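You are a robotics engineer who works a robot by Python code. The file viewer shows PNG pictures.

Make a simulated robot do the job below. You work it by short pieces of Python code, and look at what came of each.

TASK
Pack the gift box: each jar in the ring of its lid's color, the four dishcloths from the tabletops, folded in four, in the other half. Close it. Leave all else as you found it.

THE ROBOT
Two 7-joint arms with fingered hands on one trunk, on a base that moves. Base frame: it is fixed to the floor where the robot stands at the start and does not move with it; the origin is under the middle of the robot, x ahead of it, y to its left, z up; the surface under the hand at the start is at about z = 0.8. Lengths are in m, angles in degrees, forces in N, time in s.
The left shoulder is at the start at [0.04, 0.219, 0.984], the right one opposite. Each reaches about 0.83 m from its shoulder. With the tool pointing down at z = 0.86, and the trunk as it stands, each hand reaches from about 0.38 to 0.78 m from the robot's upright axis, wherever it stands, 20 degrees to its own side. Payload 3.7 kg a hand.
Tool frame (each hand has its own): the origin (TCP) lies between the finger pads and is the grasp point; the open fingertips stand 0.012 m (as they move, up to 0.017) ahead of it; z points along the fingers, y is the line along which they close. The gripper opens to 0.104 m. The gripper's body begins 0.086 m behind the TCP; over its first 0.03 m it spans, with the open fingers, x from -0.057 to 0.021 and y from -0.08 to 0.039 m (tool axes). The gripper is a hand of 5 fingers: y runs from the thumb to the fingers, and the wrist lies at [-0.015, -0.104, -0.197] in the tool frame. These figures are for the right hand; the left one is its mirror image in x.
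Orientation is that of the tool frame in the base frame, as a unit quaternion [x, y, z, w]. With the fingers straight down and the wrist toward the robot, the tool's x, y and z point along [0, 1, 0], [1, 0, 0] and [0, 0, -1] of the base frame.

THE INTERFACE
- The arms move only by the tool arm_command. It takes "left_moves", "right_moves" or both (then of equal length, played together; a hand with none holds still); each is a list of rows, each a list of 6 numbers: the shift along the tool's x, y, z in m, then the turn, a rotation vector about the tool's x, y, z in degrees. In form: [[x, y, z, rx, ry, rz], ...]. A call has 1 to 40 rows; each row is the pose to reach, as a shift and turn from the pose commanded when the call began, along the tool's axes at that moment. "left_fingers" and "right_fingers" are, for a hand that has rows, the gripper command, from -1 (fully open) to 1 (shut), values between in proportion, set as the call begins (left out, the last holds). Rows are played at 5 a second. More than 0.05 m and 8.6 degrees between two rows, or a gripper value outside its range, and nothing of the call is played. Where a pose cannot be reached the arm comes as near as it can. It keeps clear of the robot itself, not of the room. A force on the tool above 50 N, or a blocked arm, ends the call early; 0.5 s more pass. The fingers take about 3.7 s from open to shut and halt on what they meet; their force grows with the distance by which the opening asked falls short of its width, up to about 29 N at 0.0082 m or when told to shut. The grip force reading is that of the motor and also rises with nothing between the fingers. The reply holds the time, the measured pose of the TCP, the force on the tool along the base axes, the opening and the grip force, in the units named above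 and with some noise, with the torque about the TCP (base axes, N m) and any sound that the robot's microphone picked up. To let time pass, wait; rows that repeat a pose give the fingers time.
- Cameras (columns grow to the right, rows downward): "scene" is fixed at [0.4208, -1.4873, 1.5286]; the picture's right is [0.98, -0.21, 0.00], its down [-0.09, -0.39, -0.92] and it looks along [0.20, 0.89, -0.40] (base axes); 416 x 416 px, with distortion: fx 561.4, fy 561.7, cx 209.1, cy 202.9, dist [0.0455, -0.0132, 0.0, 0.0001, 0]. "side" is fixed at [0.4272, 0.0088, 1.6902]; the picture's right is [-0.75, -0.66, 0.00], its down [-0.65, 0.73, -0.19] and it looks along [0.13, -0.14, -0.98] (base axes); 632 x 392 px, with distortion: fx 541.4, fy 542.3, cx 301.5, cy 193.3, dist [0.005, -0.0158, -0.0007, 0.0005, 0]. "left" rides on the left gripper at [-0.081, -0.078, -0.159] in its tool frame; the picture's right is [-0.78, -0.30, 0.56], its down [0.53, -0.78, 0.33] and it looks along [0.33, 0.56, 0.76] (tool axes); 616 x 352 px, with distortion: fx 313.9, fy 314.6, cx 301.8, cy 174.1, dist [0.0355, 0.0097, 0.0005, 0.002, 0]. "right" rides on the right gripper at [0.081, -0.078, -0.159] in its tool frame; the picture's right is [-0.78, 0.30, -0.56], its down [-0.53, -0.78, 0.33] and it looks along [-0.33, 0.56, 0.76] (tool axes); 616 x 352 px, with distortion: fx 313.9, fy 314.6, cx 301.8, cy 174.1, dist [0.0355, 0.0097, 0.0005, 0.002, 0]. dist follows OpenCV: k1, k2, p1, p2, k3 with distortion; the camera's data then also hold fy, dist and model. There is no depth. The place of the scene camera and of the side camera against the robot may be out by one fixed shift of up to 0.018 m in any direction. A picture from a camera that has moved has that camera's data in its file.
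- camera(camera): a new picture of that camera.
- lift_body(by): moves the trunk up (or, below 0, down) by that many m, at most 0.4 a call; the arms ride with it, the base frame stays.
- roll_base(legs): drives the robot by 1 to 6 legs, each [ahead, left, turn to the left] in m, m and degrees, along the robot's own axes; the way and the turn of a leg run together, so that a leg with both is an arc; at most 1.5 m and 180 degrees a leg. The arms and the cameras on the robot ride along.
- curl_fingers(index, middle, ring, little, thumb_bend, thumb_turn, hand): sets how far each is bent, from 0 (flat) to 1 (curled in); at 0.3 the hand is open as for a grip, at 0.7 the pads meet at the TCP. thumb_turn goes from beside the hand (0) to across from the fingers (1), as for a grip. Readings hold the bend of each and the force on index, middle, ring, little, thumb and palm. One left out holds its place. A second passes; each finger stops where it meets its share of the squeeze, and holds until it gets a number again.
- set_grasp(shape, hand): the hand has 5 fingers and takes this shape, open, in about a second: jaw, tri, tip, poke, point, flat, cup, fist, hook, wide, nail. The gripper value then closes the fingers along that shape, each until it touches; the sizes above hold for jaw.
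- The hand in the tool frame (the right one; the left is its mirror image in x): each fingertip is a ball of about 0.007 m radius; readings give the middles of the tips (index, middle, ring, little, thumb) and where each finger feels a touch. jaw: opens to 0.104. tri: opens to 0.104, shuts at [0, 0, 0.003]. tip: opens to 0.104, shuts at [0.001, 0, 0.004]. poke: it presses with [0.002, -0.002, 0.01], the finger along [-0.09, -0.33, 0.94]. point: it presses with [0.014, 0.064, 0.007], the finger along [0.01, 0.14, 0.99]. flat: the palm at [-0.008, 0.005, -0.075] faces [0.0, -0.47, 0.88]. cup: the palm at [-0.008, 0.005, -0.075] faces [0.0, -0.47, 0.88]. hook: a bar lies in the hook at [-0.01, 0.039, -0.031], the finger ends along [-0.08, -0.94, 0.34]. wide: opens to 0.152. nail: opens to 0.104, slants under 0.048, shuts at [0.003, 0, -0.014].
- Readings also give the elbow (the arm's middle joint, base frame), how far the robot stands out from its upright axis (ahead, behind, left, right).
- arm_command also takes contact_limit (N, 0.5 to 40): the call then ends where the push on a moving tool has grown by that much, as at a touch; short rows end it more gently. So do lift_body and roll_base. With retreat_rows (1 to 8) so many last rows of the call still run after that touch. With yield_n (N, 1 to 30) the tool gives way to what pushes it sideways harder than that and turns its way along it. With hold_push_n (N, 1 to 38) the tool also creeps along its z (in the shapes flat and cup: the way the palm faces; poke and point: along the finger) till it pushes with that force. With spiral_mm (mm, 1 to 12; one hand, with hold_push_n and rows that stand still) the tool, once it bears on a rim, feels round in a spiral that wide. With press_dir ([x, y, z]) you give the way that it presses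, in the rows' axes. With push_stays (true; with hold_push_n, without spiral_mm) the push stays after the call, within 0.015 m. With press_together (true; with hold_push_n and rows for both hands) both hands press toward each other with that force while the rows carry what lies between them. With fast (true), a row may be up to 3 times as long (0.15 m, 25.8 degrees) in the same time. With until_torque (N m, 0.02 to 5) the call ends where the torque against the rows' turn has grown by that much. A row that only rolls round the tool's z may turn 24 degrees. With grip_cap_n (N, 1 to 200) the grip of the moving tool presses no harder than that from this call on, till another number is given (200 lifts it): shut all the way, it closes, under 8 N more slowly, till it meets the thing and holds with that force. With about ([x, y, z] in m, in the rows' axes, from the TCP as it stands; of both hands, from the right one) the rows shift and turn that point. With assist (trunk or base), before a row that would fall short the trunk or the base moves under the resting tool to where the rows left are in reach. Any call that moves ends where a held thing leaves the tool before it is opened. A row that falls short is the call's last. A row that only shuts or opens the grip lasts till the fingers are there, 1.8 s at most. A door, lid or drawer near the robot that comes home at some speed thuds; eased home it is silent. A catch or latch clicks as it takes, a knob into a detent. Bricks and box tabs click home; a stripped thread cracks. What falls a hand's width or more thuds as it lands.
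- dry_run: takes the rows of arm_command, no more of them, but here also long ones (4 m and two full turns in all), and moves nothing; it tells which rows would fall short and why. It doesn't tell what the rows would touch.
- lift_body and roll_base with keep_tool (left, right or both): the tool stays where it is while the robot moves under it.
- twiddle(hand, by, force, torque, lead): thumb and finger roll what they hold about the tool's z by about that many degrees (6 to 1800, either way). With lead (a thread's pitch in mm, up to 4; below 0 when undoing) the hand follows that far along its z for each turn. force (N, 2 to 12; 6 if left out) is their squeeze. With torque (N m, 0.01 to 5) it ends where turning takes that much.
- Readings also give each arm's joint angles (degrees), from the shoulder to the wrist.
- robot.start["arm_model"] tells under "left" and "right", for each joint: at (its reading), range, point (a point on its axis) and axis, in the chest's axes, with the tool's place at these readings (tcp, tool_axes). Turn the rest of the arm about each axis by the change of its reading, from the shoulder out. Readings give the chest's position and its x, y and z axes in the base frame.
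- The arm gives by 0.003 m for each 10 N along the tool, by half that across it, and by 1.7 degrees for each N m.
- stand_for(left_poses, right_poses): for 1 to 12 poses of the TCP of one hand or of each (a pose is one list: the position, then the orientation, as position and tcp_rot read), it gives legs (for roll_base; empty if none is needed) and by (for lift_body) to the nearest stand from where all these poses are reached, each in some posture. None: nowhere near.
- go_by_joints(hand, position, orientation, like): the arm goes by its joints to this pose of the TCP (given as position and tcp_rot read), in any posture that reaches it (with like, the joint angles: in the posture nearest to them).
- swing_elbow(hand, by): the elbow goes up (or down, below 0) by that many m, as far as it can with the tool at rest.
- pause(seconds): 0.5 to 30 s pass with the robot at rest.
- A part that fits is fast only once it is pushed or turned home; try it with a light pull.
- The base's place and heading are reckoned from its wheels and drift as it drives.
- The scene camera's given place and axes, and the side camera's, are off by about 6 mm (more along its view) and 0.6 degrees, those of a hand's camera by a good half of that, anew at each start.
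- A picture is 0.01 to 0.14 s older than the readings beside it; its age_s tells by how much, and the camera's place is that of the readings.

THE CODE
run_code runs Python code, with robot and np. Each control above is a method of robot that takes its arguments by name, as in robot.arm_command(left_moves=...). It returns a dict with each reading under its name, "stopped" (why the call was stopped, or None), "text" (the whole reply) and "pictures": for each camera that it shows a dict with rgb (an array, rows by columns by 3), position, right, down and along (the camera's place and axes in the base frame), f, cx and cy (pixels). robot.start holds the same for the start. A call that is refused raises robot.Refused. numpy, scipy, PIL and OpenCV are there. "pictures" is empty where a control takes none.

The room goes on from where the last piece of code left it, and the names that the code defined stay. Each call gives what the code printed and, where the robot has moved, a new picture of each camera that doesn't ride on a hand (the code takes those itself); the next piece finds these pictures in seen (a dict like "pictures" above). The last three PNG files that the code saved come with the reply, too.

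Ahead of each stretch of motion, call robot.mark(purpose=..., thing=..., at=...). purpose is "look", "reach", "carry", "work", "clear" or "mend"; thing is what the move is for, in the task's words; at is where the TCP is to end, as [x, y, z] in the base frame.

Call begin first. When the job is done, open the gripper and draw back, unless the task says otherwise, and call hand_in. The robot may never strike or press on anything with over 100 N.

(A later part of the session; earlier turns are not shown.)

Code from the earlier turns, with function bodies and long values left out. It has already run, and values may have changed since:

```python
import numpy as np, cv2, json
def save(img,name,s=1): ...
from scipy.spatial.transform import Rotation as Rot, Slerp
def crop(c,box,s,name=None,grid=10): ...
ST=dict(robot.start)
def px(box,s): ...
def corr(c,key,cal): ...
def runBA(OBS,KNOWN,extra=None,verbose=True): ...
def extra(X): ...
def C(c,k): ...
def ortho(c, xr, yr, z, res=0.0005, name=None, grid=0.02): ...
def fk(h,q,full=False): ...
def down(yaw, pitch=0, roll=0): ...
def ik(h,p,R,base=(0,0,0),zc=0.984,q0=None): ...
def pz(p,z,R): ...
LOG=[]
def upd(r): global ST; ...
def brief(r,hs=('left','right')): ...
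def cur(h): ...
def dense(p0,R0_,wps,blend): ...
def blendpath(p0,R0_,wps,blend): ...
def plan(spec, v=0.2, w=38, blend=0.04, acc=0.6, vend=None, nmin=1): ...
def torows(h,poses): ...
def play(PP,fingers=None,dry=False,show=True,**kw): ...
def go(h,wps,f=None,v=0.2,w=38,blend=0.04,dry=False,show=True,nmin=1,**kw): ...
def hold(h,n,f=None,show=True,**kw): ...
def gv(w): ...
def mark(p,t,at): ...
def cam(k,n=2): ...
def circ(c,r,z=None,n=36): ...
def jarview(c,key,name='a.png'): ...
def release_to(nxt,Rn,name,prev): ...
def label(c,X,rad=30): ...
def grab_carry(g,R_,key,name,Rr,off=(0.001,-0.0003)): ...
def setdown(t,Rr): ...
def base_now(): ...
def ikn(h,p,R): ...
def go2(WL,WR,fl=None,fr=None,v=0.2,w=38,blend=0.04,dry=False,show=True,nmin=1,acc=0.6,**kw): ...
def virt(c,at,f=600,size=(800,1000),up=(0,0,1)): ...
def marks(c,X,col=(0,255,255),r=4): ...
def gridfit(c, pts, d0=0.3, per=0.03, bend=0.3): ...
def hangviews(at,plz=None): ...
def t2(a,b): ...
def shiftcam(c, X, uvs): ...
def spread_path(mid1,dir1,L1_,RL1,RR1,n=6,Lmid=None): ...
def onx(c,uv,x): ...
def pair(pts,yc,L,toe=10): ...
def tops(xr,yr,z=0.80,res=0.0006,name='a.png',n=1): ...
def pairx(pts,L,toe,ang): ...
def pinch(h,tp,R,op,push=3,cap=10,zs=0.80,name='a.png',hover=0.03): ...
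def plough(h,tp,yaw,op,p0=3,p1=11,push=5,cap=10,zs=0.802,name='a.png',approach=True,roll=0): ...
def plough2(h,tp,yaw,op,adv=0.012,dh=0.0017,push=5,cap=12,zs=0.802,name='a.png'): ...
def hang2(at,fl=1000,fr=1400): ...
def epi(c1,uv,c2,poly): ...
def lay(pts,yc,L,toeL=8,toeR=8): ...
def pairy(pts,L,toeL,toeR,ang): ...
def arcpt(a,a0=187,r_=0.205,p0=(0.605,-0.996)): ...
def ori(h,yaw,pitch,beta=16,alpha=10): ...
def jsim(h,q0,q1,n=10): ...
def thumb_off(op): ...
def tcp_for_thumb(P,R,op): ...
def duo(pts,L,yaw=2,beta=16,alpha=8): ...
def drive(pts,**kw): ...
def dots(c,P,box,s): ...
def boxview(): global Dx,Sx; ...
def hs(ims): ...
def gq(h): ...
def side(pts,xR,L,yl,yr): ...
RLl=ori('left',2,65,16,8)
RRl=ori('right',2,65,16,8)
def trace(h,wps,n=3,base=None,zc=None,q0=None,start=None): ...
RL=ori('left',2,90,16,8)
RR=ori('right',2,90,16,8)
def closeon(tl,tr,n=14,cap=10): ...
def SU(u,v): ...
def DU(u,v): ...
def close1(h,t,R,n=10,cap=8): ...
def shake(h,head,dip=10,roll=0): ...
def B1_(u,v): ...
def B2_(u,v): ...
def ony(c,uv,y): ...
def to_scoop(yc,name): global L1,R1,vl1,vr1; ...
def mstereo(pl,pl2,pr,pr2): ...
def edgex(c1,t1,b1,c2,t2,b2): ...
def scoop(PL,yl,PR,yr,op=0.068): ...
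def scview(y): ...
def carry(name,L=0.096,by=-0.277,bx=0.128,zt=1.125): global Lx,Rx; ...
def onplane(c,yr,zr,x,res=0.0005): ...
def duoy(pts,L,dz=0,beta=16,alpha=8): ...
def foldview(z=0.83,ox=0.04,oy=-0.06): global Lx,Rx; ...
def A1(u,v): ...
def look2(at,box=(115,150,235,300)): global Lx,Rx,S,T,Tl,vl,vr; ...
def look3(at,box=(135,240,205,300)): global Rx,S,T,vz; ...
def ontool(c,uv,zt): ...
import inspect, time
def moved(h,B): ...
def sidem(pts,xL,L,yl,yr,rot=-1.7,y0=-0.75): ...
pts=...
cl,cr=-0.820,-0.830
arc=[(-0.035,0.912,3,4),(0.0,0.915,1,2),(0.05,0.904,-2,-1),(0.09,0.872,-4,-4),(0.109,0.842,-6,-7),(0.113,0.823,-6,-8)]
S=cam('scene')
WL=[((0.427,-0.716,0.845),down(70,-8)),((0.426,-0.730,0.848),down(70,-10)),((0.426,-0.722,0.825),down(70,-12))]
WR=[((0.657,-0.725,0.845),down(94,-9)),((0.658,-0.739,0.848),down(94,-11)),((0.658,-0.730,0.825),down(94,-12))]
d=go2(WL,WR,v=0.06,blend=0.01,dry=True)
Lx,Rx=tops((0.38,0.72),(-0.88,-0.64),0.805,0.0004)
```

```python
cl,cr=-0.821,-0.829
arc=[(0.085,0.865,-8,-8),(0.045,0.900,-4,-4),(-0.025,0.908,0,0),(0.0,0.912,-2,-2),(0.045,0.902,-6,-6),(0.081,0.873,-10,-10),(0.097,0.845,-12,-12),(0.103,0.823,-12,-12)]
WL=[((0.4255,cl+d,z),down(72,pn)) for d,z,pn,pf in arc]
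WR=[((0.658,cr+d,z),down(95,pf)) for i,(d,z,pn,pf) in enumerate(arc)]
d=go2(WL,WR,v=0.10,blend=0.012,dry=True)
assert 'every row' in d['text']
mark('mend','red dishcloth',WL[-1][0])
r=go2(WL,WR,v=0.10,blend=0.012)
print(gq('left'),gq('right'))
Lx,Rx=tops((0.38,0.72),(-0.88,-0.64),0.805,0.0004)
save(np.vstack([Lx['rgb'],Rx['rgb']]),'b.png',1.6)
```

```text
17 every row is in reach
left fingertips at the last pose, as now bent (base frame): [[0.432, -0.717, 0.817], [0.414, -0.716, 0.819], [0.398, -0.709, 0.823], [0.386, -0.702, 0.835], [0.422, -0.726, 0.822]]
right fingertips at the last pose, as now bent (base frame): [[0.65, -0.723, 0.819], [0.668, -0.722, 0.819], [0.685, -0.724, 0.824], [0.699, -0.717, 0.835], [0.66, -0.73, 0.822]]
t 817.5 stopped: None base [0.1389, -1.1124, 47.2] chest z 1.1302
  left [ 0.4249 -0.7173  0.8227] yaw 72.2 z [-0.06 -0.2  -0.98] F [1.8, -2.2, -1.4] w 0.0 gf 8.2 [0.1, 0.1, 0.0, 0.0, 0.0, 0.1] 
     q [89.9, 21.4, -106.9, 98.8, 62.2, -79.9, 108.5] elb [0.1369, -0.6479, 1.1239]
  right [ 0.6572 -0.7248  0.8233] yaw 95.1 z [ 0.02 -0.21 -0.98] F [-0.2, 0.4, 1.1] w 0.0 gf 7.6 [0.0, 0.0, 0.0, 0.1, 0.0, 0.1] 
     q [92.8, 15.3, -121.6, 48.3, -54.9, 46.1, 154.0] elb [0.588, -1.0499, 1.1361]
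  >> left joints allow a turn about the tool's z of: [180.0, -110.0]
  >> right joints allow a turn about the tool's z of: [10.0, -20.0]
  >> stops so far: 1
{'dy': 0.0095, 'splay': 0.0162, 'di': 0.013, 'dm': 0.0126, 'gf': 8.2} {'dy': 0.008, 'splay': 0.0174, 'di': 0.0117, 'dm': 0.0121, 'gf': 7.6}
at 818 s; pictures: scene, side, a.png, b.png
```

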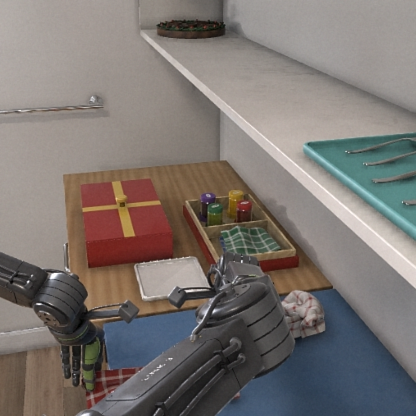

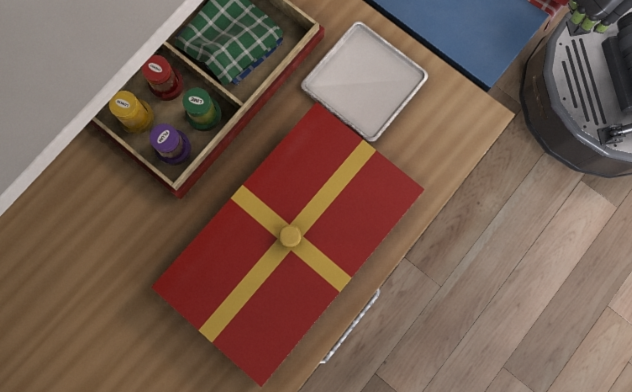

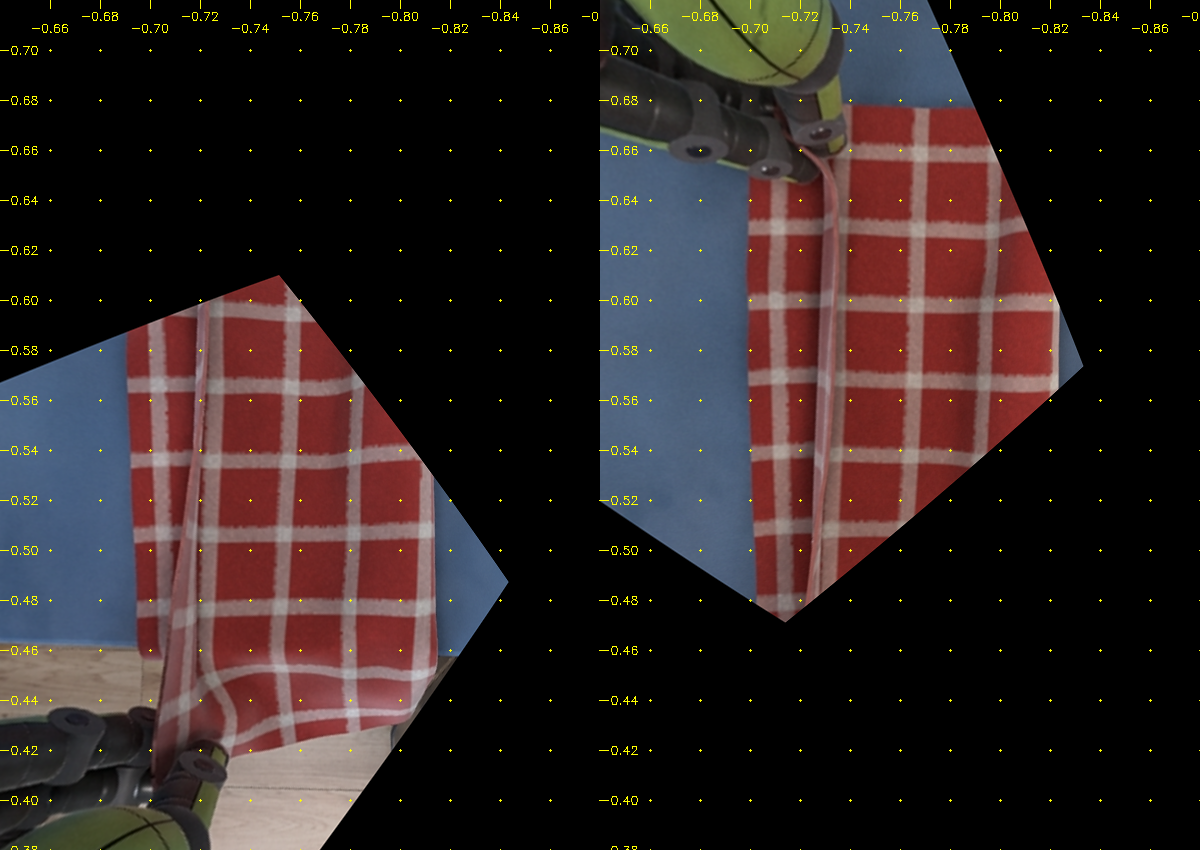

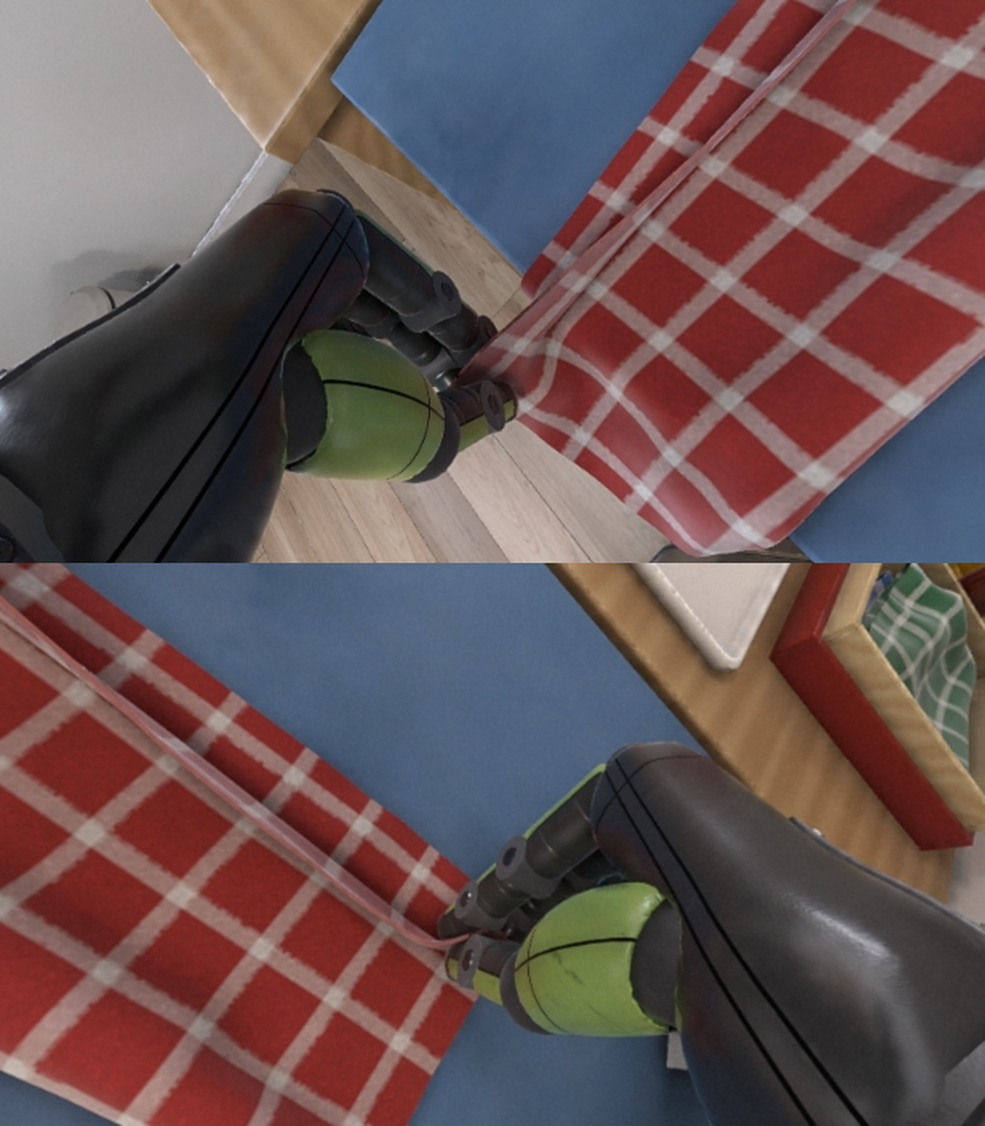

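```python
mark('clear','red dishcloth',[0.425,-0.70,0.96])
pl,Rl=cur('left');pr,Rr=cur('right')
PP={'left':[(pl+np.array([0,0.012,0.002])*(i+1)/6,Rl) for i in range(6)],'right':[(pr+np.array([0,0.012,0.002])*(i+1)/6,Rr) for i in range(6)]}
r=play(PP,{'left':gv(0.032),'right':gv(0.032)},show=False)
WL=[((0.420,-0.692,0.842),down(72,-8)),((0.42,-0.70,0.90),down(68,0)),((0.43,-0.735,0.97),down(60,5))]
WR=[((0.663,-0.702,0.842),down(95,-8)),((0.66,-0.71,0.90),down(90,0)),((0.64,-0.745,0.97),down(80,5))]
d=go2(WL,WR,v=0.14,blend=0.02,dry=True)
assert 'every row' in d['text']
r=go2(WL,WR,v=0.14,blend=0.02)
Lx,Rx=tops((0.38,0.72),(-0.88,-0.64),0.805,0.0004)
save(np.vstack([Lx['rgb'],Rx['rgb']]),'b.png',1.6)
S=cam('scene');save(crop(S,(60,300,290,416),6,None,10),'c.png')
```

```text
7 every row is in reach
left fingertips at the last pose, as now bent (base frame): [[0.446, -0.718, 0.968], [0.431, -0.709, 0.968], [0.418, -0.701, 0.972], [0.404, -0.693, 0.984], [0.418, -0.755, 0.965]]
right fingertips at the last pose, as now bent (base frame): [[0.637, -0.719, 0.969], [0.654, -0.723, 0.968], [0.671, -0.725, 0.973], [0.686, -0.727, 0.985], [0.635, -0.768, 0.965]]
t 822.9 stopped: None base [0.1389, -1.1124, 47.2] chest z 1.1305
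  left [ 0.4295 -0.735   0.9707] yaw 60.2 z [ 0.04  0.08 -1.  ] F [1.2, -1.3, -0.9] w 0.0314 gf 0.0 [0.0, 0.0, 0.1, 0.0, 0.0, 0.0] 
     q [106.8, 21.8, -102.3, 114.3, 61.2, -89.6, 106.8] elb [0.128, -0.656, 1.2141]
  right [ 0.639  -0.7442  0.9707] yaw 80.1 z [ 0.01  0.09 -1.  ] F [0.1, 0.5, -0.3] w 0.0314 gf 0.1 [0.1, 0.0, 0.0, 0.0, 0.1, 0.0] 
     q [54.7, 10.0, -16.4, 85.4, -145.3, 93.3, 172.4] elb [0.5449, -1.071, 0.9649]
  >> left joints allow a turn about the tool's z of: [240.0, -90.0]
  >> right joints allow a turn about the tool's z of: [10.0, -80.0]
  >> stops so far: 1
at 823 s; pictures: scene, side, a.png, b.png, c.png
```

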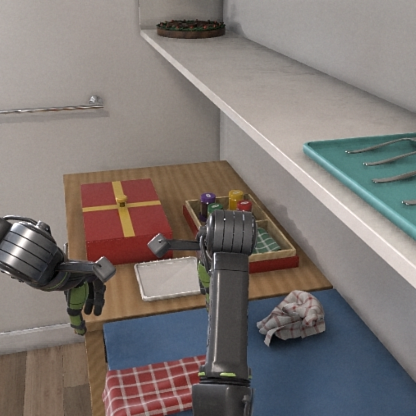

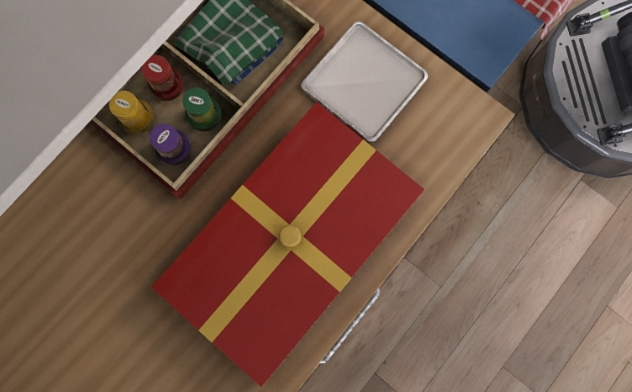

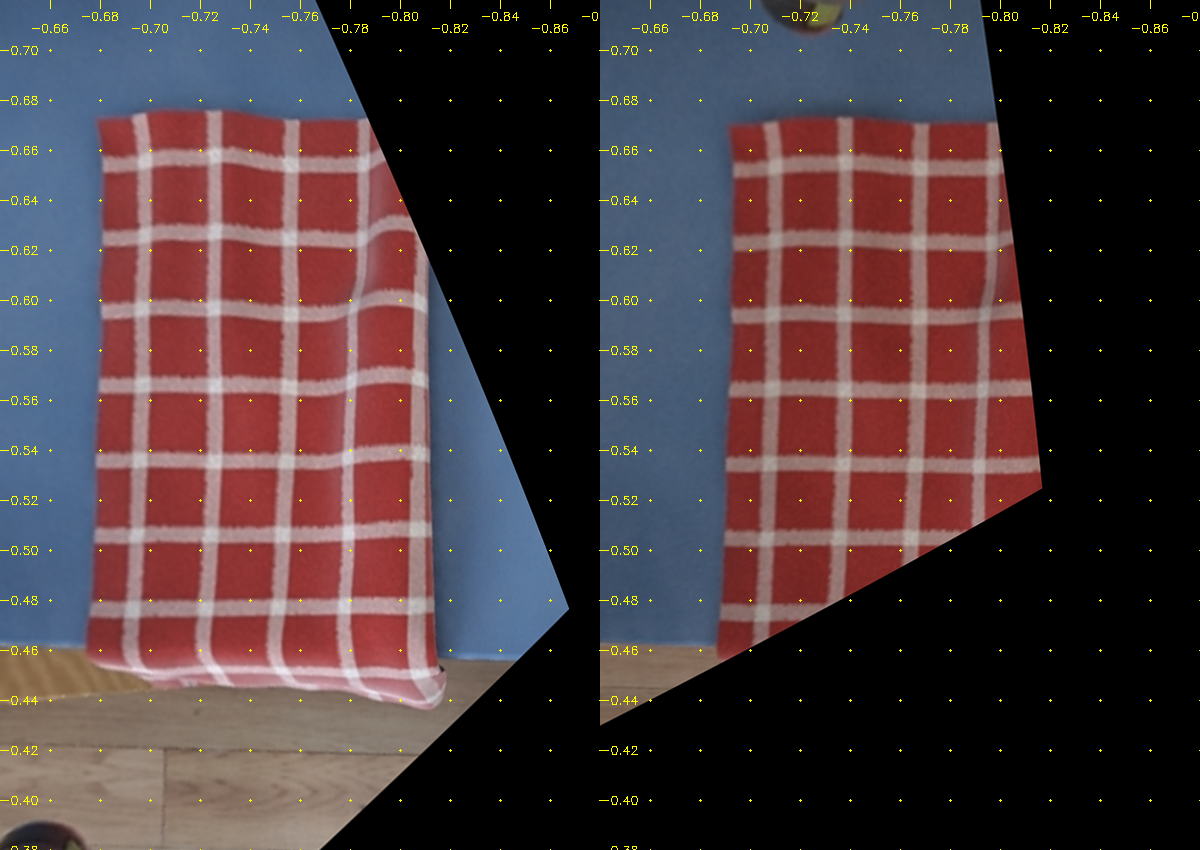

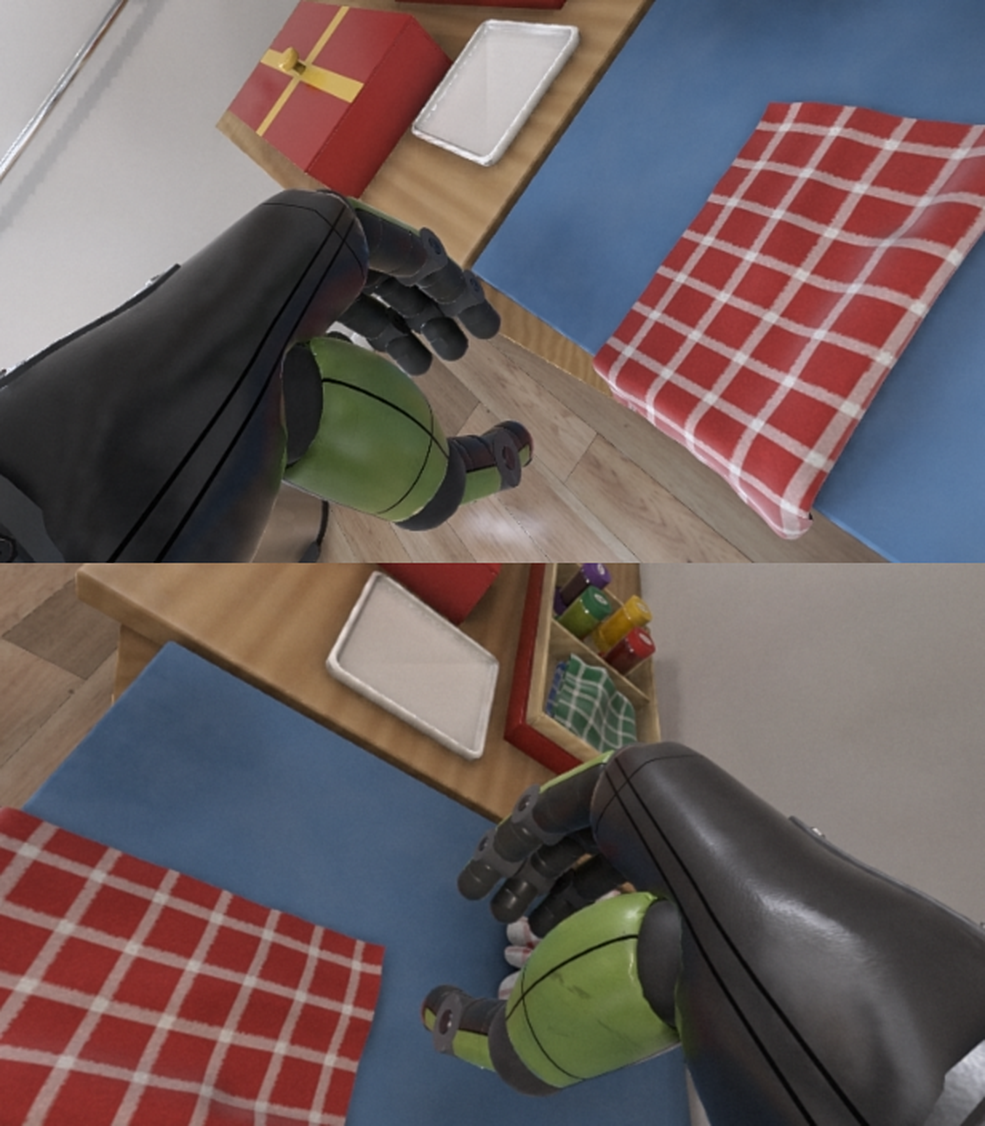

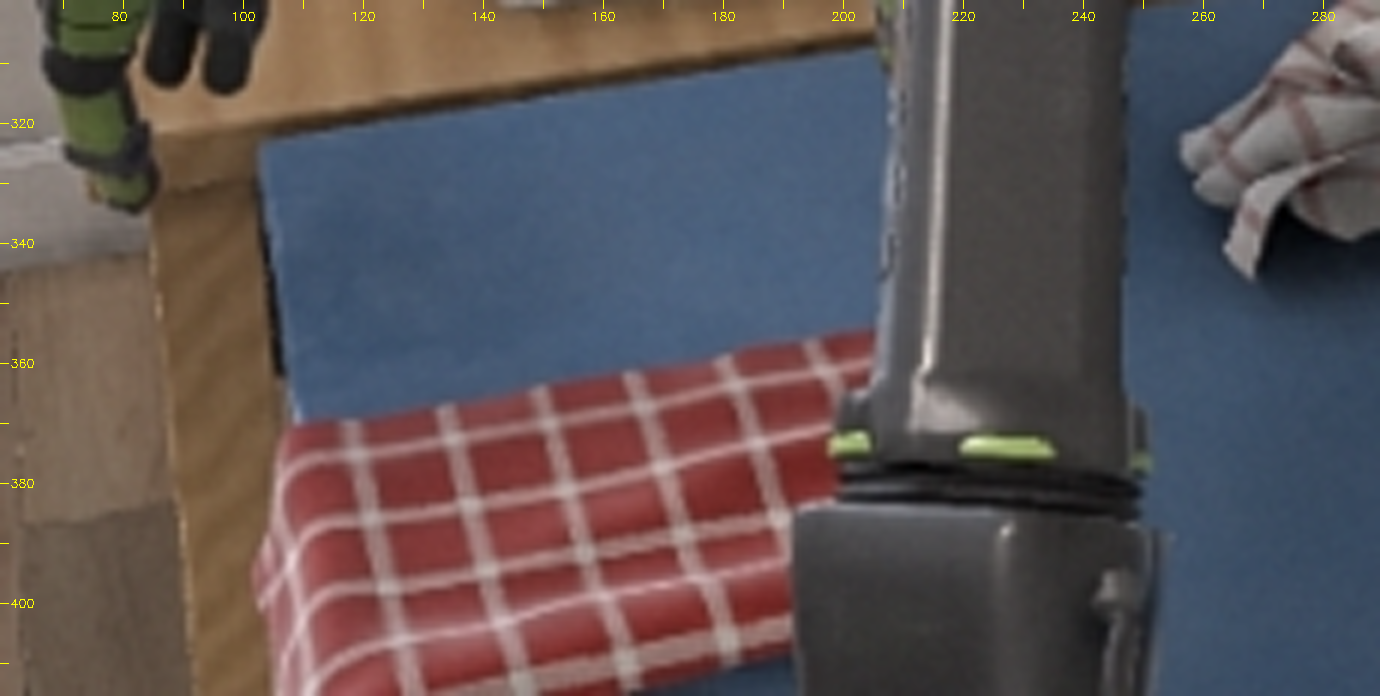

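```python
b0=base_now();yc=-0.752;B=(-0.12,yc,-1.0)
for nm,R in (('RL',RL),('RR',RR),('RLl',RLl),('RRl',RRl)): print(nm,R.apply([0,1,0]).round(2),R.apply([0,0,1]).round(2))
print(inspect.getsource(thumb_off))
dx=0.009
WLs=[((0.39+dx,yc+0.105,0.91),ori('left',0,25,10,5)),((0.37+dx,yc+0.085,0.825),RLl),(tcp_for_thumb((0.414,yc+0.05,0.73),RL,0.068),RL),(tcp_for_thumb((0.46,yc+0.05,0.74),RL,0.068),RL),(tcp_for_thumb((0.435,yc+0.05,0.785),RL,0.002),RL)]
WRs=[((0.41+dx,yc-0.11,0.92),ori('right',15,30,10,5)),((0.37+dx,yc-0.085,0.825),RRl),(tcp_for_thumb((0.414,yc-0.05,0.73),RR,0.068),RR),(tcp_for_thumb((0.46,yc-0.05,0.74),RR,0.068),RR),(tcp_for_thumb((0.435,yc-0.05,0.785),RR,0.002),RR)]
a_,b_=duo([(0.44,yc,0.84,86),(0.462,yc,0.95,68),(0.468,yc,1.06,55),(0.45,yc,1.125,48)],0.096)
trace('left',WLs+a_,6,base=B,start=moved('left',B))
trace('right',WRs+b_,6,base=B,start=moved('right',B))
print('alt +');trace('right',WRs[1:]+b_,6,base=B,start=WRs[1],q0=[62,36,-123,103,115,82,-49])
print('alt -');trace('right',WRs[1:]+b_,6,base=B,start=WRs[1],q0=[62,36,-123,103,-65,-82,131])
for l in LOG[-75:]:
    if 'right_position' in l: print(l['time_s'],np.round(l['right_position'],2),np.round(l['right_joint angles']),round(l['chest position'][2],2))
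```

```text
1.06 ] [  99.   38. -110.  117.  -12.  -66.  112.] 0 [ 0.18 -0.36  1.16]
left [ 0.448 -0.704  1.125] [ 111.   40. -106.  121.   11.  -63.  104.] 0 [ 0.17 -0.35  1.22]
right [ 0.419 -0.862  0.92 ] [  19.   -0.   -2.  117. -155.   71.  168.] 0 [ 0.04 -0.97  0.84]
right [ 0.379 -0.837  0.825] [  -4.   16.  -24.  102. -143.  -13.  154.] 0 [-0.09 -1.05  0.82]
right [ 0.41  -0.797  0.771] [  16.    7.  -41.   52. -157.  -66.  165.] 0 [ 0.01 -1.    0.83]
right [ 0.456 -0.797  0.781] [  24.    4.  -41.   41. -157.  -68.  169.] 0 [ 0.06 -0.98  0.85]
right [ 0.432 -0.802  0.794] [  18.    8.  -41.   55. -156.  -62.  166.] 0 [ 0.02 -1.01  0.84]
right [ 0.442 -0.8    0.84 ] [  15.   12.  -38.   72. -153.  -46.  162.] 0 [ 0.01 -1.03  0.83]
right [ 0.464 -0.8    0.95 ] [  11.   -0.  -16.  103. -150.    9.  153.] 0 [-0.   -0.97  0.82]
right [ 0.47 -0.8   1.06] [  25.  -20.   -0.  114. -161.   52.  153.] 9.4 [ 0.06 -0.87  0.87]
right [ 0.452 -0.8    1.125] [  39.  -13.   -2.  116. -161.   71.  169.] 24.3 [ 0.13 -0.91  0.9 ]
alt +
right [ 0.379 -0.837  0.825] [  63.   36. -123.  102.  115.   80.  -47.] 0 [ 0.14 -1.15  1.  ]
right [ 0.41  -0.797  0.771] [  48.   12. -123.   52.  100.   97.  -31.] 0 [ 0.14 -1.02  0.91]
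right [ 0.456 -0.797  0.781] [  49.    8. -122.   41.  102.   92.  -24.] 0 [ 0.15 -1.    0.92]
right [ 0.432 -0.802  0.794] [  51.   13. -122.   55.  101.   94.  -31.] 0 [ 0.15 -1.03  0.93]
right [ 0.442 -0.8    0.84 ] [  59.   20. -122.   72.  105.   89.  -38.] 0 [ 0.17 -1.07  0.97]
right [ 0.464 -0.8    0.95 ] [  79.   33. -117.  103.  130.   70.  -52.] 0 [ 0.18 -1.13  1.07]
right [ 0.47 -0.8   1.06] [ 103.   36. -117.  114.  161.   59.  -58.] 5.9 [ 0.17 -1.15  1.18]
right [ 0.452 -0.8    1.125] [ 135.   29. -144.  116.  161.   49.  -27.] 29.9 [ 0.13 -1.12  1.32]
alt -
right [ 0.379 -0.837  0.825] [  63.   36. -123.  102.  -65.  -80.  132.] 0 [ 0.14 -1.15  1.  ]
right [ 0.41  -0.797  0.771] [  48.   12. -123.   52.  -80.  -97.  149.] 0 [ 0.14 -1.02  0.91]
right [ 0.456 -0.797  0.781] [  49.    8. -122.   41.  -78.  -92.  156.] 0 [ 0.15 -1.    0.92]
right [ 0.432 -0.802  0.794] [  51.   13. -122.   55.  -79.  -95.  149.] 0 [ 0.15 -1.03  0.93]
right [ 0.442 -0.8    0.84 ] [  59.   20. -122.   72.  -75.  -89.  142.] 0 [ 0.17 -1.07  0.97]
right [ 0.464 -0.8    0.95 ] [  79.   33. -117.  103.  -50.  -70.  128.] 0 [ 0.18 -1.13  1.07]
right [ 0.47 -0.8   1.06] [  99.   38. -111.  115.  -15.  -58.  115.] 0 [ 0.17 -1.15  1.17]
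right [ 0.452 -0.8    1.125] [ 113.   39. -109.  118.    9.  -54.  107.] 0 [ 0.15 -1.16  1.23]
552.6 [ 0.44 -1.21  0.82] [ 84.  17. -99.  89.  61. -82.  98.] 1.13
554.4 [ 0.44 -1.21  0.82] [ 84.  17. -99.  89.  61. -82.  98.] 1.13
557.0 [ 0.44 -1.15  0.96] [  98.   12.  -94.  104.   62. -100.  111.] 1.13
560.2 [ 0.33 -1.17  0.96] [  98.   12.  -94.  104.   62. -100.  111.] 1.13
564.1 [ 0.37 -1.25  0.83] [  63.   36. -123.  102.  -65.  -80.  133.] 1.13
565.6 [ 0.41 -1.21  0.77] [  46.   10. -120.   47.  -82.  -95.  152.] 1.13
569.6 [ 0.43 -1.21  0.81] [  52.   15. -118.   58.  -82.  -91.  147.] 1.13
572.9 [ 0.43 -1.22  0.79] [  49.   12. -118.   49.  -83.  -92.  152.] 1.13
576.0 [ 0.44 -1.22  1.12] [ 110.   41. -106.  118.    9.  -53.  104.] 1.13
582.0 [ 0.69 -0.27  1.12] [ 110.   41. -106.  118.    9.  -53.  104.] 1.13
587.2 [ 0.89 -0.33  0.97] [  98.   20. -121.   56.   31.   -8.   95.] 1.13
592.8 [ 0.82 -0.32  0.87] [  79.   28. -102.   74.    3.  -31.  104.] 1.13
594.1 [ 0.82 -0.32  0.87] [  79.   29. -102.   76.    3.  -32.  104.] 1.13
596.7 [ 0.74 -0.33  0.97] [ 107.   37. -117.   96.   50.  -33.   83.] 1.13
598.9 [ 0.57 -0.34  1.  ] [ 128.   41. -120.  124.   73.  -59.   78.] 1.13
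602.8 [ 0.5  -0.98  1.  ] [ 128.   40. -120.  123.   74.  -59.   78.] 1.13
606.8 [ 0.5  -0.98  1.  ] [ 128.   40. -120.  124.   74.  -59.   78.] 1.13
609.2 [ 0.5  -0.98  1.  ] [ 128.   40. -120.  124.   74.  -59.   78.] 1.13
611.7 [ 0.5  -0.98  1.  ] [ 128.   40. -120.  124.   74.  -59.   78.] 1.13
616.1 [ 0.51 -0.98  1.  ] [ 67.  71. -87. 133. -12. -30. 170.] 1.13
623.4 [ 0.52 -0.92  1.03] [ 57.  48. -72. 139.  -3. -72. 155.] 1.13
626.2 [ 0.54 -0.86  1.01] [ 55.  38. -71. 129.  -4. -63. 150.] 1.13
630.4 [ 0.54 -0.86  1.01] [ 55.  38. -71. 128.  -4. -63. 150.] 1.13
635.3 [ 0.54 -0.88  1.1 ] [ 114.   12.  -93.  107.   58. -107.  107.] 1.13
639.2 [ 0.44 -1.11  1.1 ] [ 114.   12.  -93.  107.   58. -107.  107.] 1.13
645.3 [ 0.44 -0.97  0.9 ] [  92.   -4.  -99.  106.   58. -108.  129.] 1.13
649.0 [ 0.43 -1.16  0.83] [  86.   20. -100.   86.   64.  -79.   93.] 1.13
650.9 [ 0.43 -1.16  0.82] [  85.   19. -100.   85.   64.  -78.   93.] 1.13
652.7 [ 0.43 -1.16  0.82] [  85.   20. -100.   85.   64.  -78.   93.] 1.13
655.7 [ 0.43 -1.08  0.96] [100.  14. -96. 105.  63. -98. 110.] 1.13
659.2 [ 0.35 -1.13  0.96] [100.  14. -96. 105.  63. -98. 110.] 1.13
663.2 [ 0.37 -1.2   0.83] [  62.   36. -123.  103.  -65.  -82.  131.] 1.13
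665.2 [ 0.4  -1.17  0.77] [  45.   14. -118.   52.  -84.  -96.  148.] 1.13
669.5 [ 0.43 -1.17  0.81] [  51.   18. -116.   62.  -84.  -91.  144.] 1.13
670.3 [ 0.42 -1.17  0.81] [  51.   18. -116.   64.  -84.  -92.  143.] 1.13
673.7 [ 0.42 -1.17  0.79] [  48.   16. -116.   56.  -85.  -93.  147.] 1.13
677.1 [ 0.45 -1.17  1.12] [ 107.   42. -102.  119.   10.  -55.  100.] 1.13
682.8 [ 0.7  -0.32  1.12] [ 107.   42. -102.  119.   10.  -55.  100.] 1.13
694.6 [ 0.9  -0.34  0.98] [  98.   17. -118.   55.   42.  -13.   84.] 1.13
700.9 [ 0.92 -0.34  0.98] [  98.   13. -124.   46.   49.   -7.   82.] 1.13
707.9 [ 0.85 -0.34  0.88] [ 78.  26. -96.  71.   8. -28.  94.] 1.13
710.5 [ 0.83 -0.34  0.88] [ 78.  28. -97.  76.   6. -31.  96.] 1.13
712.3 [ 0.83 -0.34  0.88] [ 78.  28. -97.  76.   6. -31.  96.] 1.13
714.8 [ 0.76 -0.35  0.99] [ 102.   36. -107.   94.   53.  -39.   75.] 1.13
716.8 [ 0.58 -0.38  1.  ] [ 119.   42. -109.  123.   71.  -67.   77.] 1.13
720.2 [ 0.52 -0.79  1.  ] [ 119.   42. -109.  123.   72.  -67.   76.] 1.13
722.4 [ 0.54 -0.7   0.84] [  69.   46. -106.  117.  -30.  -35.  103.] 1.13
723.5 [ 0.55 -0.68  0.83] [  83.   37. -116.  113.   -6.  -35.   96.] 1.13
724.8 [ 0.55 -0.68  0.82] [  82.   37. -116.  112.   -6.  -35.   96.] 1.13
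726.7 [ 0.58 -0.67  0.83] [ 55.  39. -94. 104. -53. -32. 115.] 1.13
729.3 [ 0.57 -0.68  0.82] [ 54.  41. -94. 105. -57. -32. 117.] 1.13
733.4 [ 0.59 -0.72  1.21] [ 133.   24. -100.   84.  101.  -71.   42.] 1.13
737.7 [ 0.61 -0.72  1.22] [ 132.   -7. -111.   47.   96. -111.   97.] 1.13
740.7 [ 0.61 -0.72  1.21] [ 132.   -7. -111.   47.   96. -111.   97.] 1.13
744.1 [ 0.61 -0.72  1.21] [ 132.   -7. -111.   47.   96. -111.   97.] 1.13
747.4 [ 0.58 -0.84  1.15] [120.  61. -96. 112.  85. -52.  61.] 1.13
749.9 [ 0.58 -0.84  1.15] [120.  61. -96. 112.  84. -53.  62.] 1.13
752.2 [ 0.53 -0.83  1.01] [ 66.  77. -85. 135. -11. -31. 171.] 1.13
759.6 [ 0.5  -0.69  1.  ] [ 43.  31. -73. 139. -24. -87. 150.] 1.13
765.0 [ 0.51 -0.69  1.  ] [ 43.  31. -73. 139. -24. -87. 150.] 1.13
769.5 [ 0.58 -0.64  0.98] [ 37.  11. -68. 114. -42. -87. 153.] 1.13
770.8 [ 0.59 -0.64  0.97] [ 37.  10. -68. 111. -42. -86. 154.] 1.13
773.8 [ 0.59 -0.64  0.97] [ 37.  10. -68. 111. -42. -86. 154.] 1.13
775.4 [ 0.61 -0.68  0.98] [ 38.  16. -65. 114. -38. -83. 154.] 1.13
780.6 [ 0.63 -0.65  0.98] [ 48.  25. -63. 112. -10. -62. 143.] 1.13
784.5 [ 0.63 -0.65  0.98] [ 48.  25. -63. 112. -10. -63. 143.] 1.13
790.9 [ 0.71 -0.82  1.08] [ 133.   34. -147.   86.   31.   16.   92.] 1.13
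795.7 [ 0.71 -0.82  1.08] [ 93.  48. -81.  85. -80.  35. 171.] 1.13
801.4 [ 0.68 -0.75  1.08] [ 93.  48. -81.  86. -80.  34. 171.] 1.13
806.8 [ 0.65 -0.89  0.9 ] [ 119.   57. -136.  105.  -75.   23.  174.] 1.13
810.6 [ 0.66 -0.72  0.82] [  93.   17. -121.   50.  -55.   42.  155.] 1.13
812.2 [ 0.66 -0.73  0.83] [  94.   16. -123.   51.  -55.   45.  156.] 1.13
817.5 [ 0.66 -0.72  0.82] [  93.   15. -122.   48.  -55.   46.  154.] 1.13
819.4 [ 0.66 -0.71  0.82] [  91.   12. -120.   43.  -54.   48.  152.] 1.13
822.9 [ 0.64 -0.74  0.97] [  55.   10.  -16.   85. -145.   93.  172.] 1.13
at 823 s; pictures: none, as the robot has not moved
```

```python
def simj(h,q0,q1,B,zc=1.13,n=10):
    Rb=Rot.from_euler('z',B[2],degrees=True);o=np.array([B[0],B[1],zc]);sx=1 if h=='right' else -1
    for t in np.arange(0,n+1)/n:
        q=np.array(q0)*(1-t)+np.array(q1)*t
        P_,Rt,pts,_=fk(h,q,True);P=Rb.apply(P_)+o;R=Rb*Rot.from_matrix(Rt)
        print('%.1f'%t,P.round(3),'z',R.apply([0,0,1]).round(2),'cam',(P+R.apply([0.081*sx,-0.078,-0.159])).round(2),'wrist',(Rb.apply(pts[5])+o).round(2),'elb',(Rb.apply(pts[3])+o).round(2))
q0=ST['right_joint angles']
q1,e,el=ik('right',(0.379,yc-0.085,0.825),RRl,B,1.13,[63,36,-123,102,-65,-80,132]);print(q1,e)
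simj('right',q0,q1,B)
print(moved('left',B)[0])
print(RRl.apply([0,1,0]).round(2),RRl.apply([0,0,1]).round(2),RR.apply([0,1,0]).round(2),RR.apply([0,0,1]).round(2))
WLs=[((0.375,yc+0.085,0.91),ori('left',5,30,10,5)),((0.37+dx,yc+0.085,0.825),RLl)]
trace('left',WLs,6,base=B,start=moved('left',B))
```

```text
[  63.   36. -123.  102.  -65.  -80.  132.] 0.0
0.0 [ 0.485 -0.879  0.973] z [ 0.08  0.05 -1.  ] cam [ 0.36 -0.86  1.12] wrist [ 0.39 -0.96  1.16] elb [ 0.18 -1.03  0.97]
0.1 [ 0.501 -0.814  0.99 ] z [ 0.3   0.11 -0.95] cam [ 0.35 -0.83  1.11] wrist [ 0.38 -0.92  1.15] elb [ 0.18 -1.04  0.97]
0.2 [ 0.496 -0.749  0.999] z [ 0.44  0.24 -0.86] cam [ 0.33 -0.8   1.08] wrist [ 0.37 -0.88  1.13] elb [ 0.18 -1.05  0.97]
0.3 [ 0.473 -0.692  1.   ] z [ 0.5   0.4  -0.77] cam [ 0.31 -0.77  1.05] wrist [ 0.36 -0.86  1.09] elb [ 0.18 -1.06  0.98]
0.4 [ 0.443 -0.651  0.993] z [ 0.51  0.55 -0.66] cam [ 0.28 -0.76  1.02] wrist [ 0.34 -0.84  1.06] elb [ 0.18 -1.07  0.98]
0.5 [ 0.415 -0.631  0.981] z [ 0.5   0.66 -0.56] cam [ 0.26 -0.75  0.99] wrist [ 0.32 -0.83  1.01] elb [ 0.17 -1.08  0.98]
0.6 [ 0.395 -0.63   0.963] z [ 0.5   0.73 -0.47] cam [ 0.24 -0.75  0.95] wrist [ 0.3  -0.83  0.97] elb [ 0.17 -1.09  0.99]
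0.7 [ 0.386 -0.65   0.938] z [ 0.55  0.73 -0.4 ] cam [ 0.22 -0.75  0.92] wrist [ 0.27 -0.84  0.92] elb [ 0.16 -1.11  0.99]
0.8 [ 0.385 -0.692  0.905] z [ 0.65  0.67 -0.36] cam [ 0.21 -0.77  0.89] wrist [ 0.24 -0.86  0.88] elb [ 0.16 -1.12  0.99]
0.9 [ 0.386 -0.754  0.865] z [ 0.76  0.53 -0.37] cam [ 0.19 -0.79  0.85] wrist [ 0.21 -0.89  0.84] elb [ 0.15 -1.13  1.  ]
1.0 [ 0.379 -0.838  0.823] z [ 0.86  0.3  -0.41] cam [ 0.19 -0.82  0.82] wrist [ 0.17 -0.93  0.81] elb [ 0.14 -1.15  1.  ]
[ 0.354  -0.7168  0.97  ]
[0.38 0.15 0.91] [ 0.86  0.31 -0.41] [-0.04  0.13  0.99] [ 0.95  0.31 -0.  ]
left [ 0.375 -0.667  0.91 ] [  95.   37. -121.  129.    5.  -79.  118.] 0 [ 0.19 -0.36  1.15]
left [ 0.379 -0.667  0.825] [  71.   29. -137.  104.  -54.  -95.  135.] 0 [ 0.19 -0.4   1.03]
at 823 s; pictures: none, as the robot has not moved
```

```python
mark('reach','red dishcloth',[0.379,yc,0.825])
r=drive([B])
WL=[((0.368,yc+0.07,0.91),ori('left',5,30,10,5)),((0.379,yc+0.085,0.825),RLl)]
WR=[((0.42,yc-0.11,0.92),ori('right',15,30,10,5)),((0.379,yc-0.085,0.825),RRl)]
d=go2(WL,WR,dry=True)
```

```text
t 826.3 stopped: None base [-0.1238, -0.7487, -1.3] chest z 1.1305
  left [ 0.3551 -0.7145  0.9702] yaw 11.4 z [ 0.08  0.02 -1.  ] F [-0.5, -2.0, -0.9] w 0.0314 gf 0.0 [0.0, 0.0, 0.1, 0.1, 0.1, 0.1] 
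     q [106.7, 21.8, -102.3, 114.2, 61.2, -89.5, 106.7] elb [0.216, -0.4339, 1.2138]
  right [ 0.4858 -0.8787  0.97  ] yaw 31.2 z [ 0.07  0.05 -1.  ] F [0.2, -0.2, -0.6] w 0.0314 gf 0.1 [0.0, 0.0, 0.0, 0.0, 0.0, 0.0] 
     q [54.7, 10.0, -16.5, 85.3, -145.2, 93.3, 172.3] elb [0.1781, -1.0209, 0.966]
  >> stops so far: 1
11 every row is in reach
left fingertips at the last pose, as now bent (base frame): [[0.39, -0.676, 0.844], [0.394, -0.659, 0.844], [0.395, -0.643, 0.847], [0.39, -0.625, 0.853], [0.372, -0.664, 0.802]]
right fingertips at the last pose, as now bent (base frame): [[0.389, -0.826, 0.845], [0.395, -0.842, 0.845], [0.397, -0.859, 0.847], [0.393, -0.876, 0.854], [0.372, -0.839, 0.802]]
at 826 s; pictures: scene, side
```

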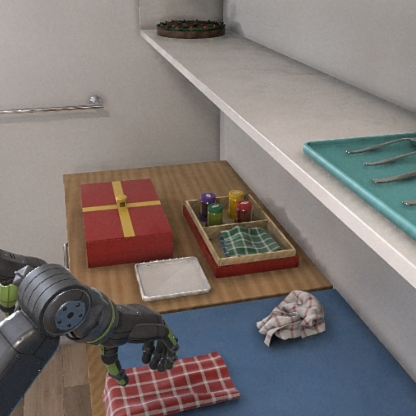

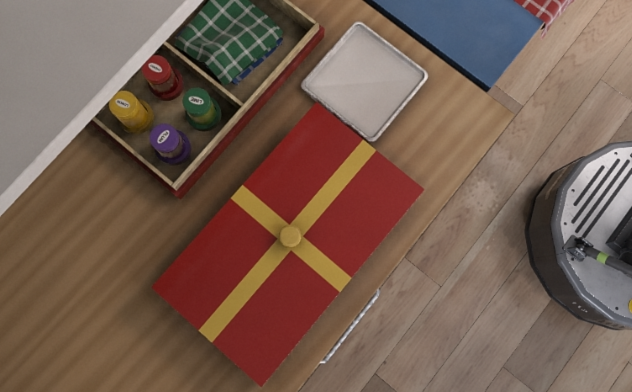

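```python
Lx,Rx=tops((0.36,0.72),(-0.90,-0.56),0.80,0.0005,'b.png')
def seen_edge(c): pass
d=go2(WL,WR,dry=True);assert 'every row' in d['text']
```

```text
11 every row is in reach
left fingertips at the last pose, as now bent (base frame): [[0.39, -0.676, 0.844], [0.394, -0.659, 0.844], [0.395, -0.643, 0.847], [0.39, -0.625, 0.853], [0.372, -0.664, 0.802]]
right fingertips at the last pose, as now bent (base frame): [[0.389, -0.826, 0.845], [0.395, -0.842, 0.845], [0.397, -0.859, 0.847], [0.393, -0.876, 0.854], [0.372, -0.839, 0.802]]
at 826 s; pictures: scene, side, b.png
```

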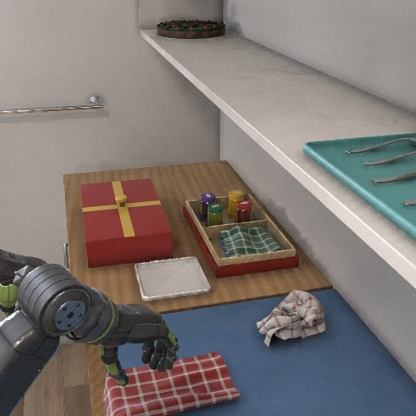

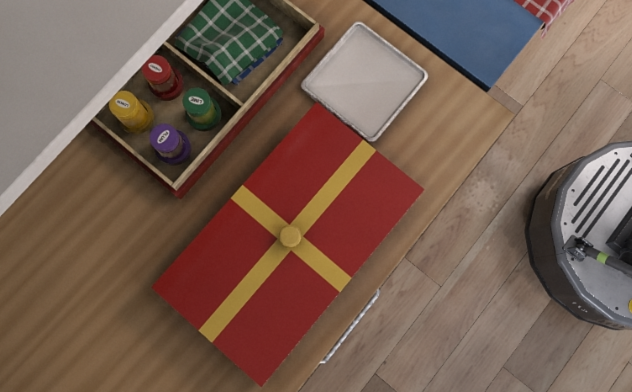

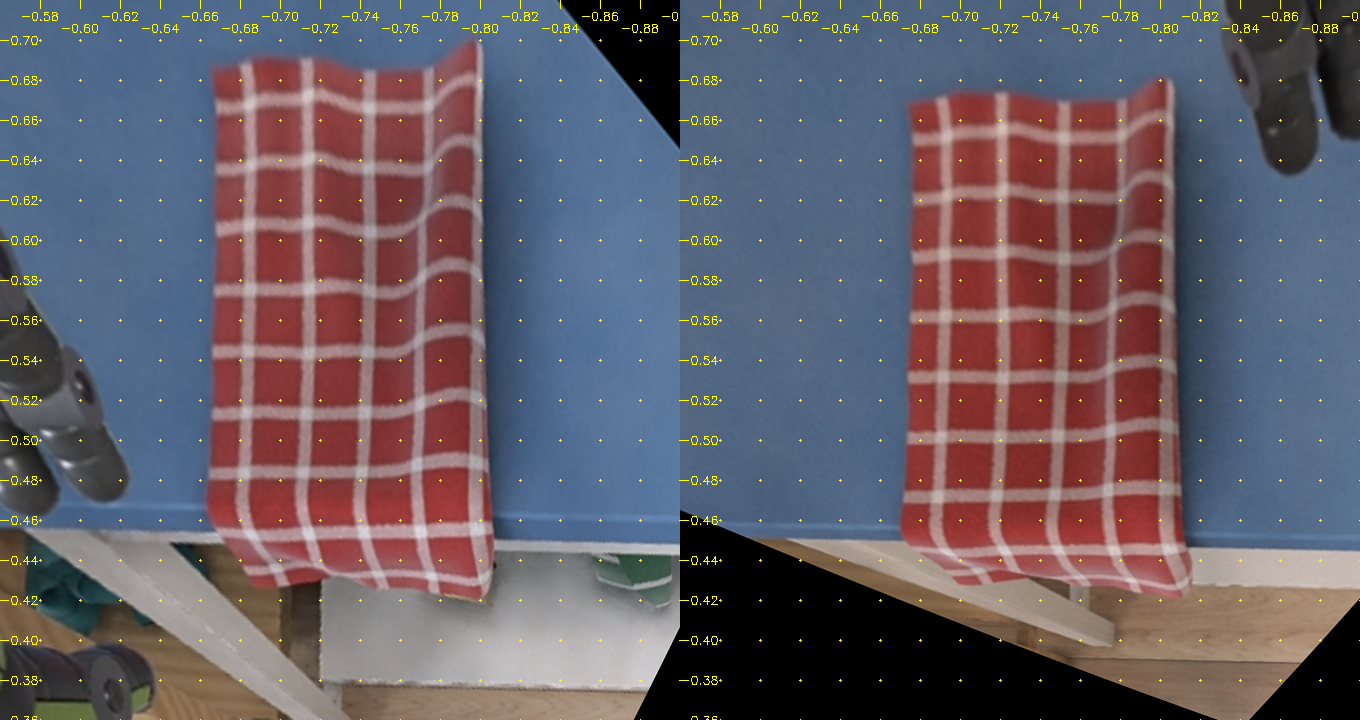

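```python
yc=-0.740
WL=[((0.368,yc+0.07,0.91),ori('left',5,30,10,5)),((0.379,yc+0.085,0.825),RLl)]
WR=[((0.42,yc-0.115,0.92),ori('right',15,30,10,5)),((0.379,yc-0.085,0.825),RRl)]
d=go2(WL,WR,dry=True);assert 'every row' in d['text']
r=go2(WL,WR,fl=gv(0.068),fr=gv(0.068),v=0.15)
L1=cam('left',2);R1=cam('right',2)
at=(0.455,yc,0.78)
vl1=virt(L1,at,1100,(750,700));vr1=virt(R1,at,1100,(750,700))
save(np.hstack([vl1['rgb'],vr1['rgb']]),'a.png')
```

```text
11 every row is in reach
left fingertips at the last pose, as now bent (base frame): [[0.389, -0.664, 0.844], [0.394, -0.647, 0.844], [0.395, -0.631, 0.847], [0.39, -0.613, 0.853], [0.372, -0.652, 0.802]]
right fingertips at the last pose, as now bent (base frame): [[0.389, -0.814, 0.845], [0.395, -0.83, 0.845], [0.397, -0.847, 0.848], [0.393, -0.864, 0.854], [0.372, -0.827, 0.802]]
t 829.0 stopped: None base [-0.1239, -0.7486, -1.3] chest z 1.1303
  left [ 0.3786 -0.6536  0.825 ] yaw -17.7 z [ 0.88 -0.25 -0.4 ] F [0.5, 0.7, 0.9] w 0.069 gf 0.1 [0.0, 0.0, 0.0, 0.0, 0.0, 0.0] 
     q [62.8, 36.9, -124.1, 104.2, -62.1, -86.6, 129.4] elb [0.1571, -0.3548, 1.0]
  right [ 0.3782 -0.8236  0.8248] yaw 21.2 z [ 0.86  0.3  -0.41] F [-0.3, 0.1, 0.6] w 0.0696 gf 0.2 [0.1, 0.0, 0.1, 0.0, 0.1, 0.1] 
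     q [-2.7, 17.2, -28.1, 101.7, -131.4, -14.9, 143.4] elb [-0.0869, -1.049, 0.8242]
  >> left joints allow a turn about the tool's z of: [120.0, -170.0]
  >> right joints allow a turn about the tool's z of: [30.0, -280.0]
  >> stops so far: 1
at 829 s; pictures: scene, side, a.png
```

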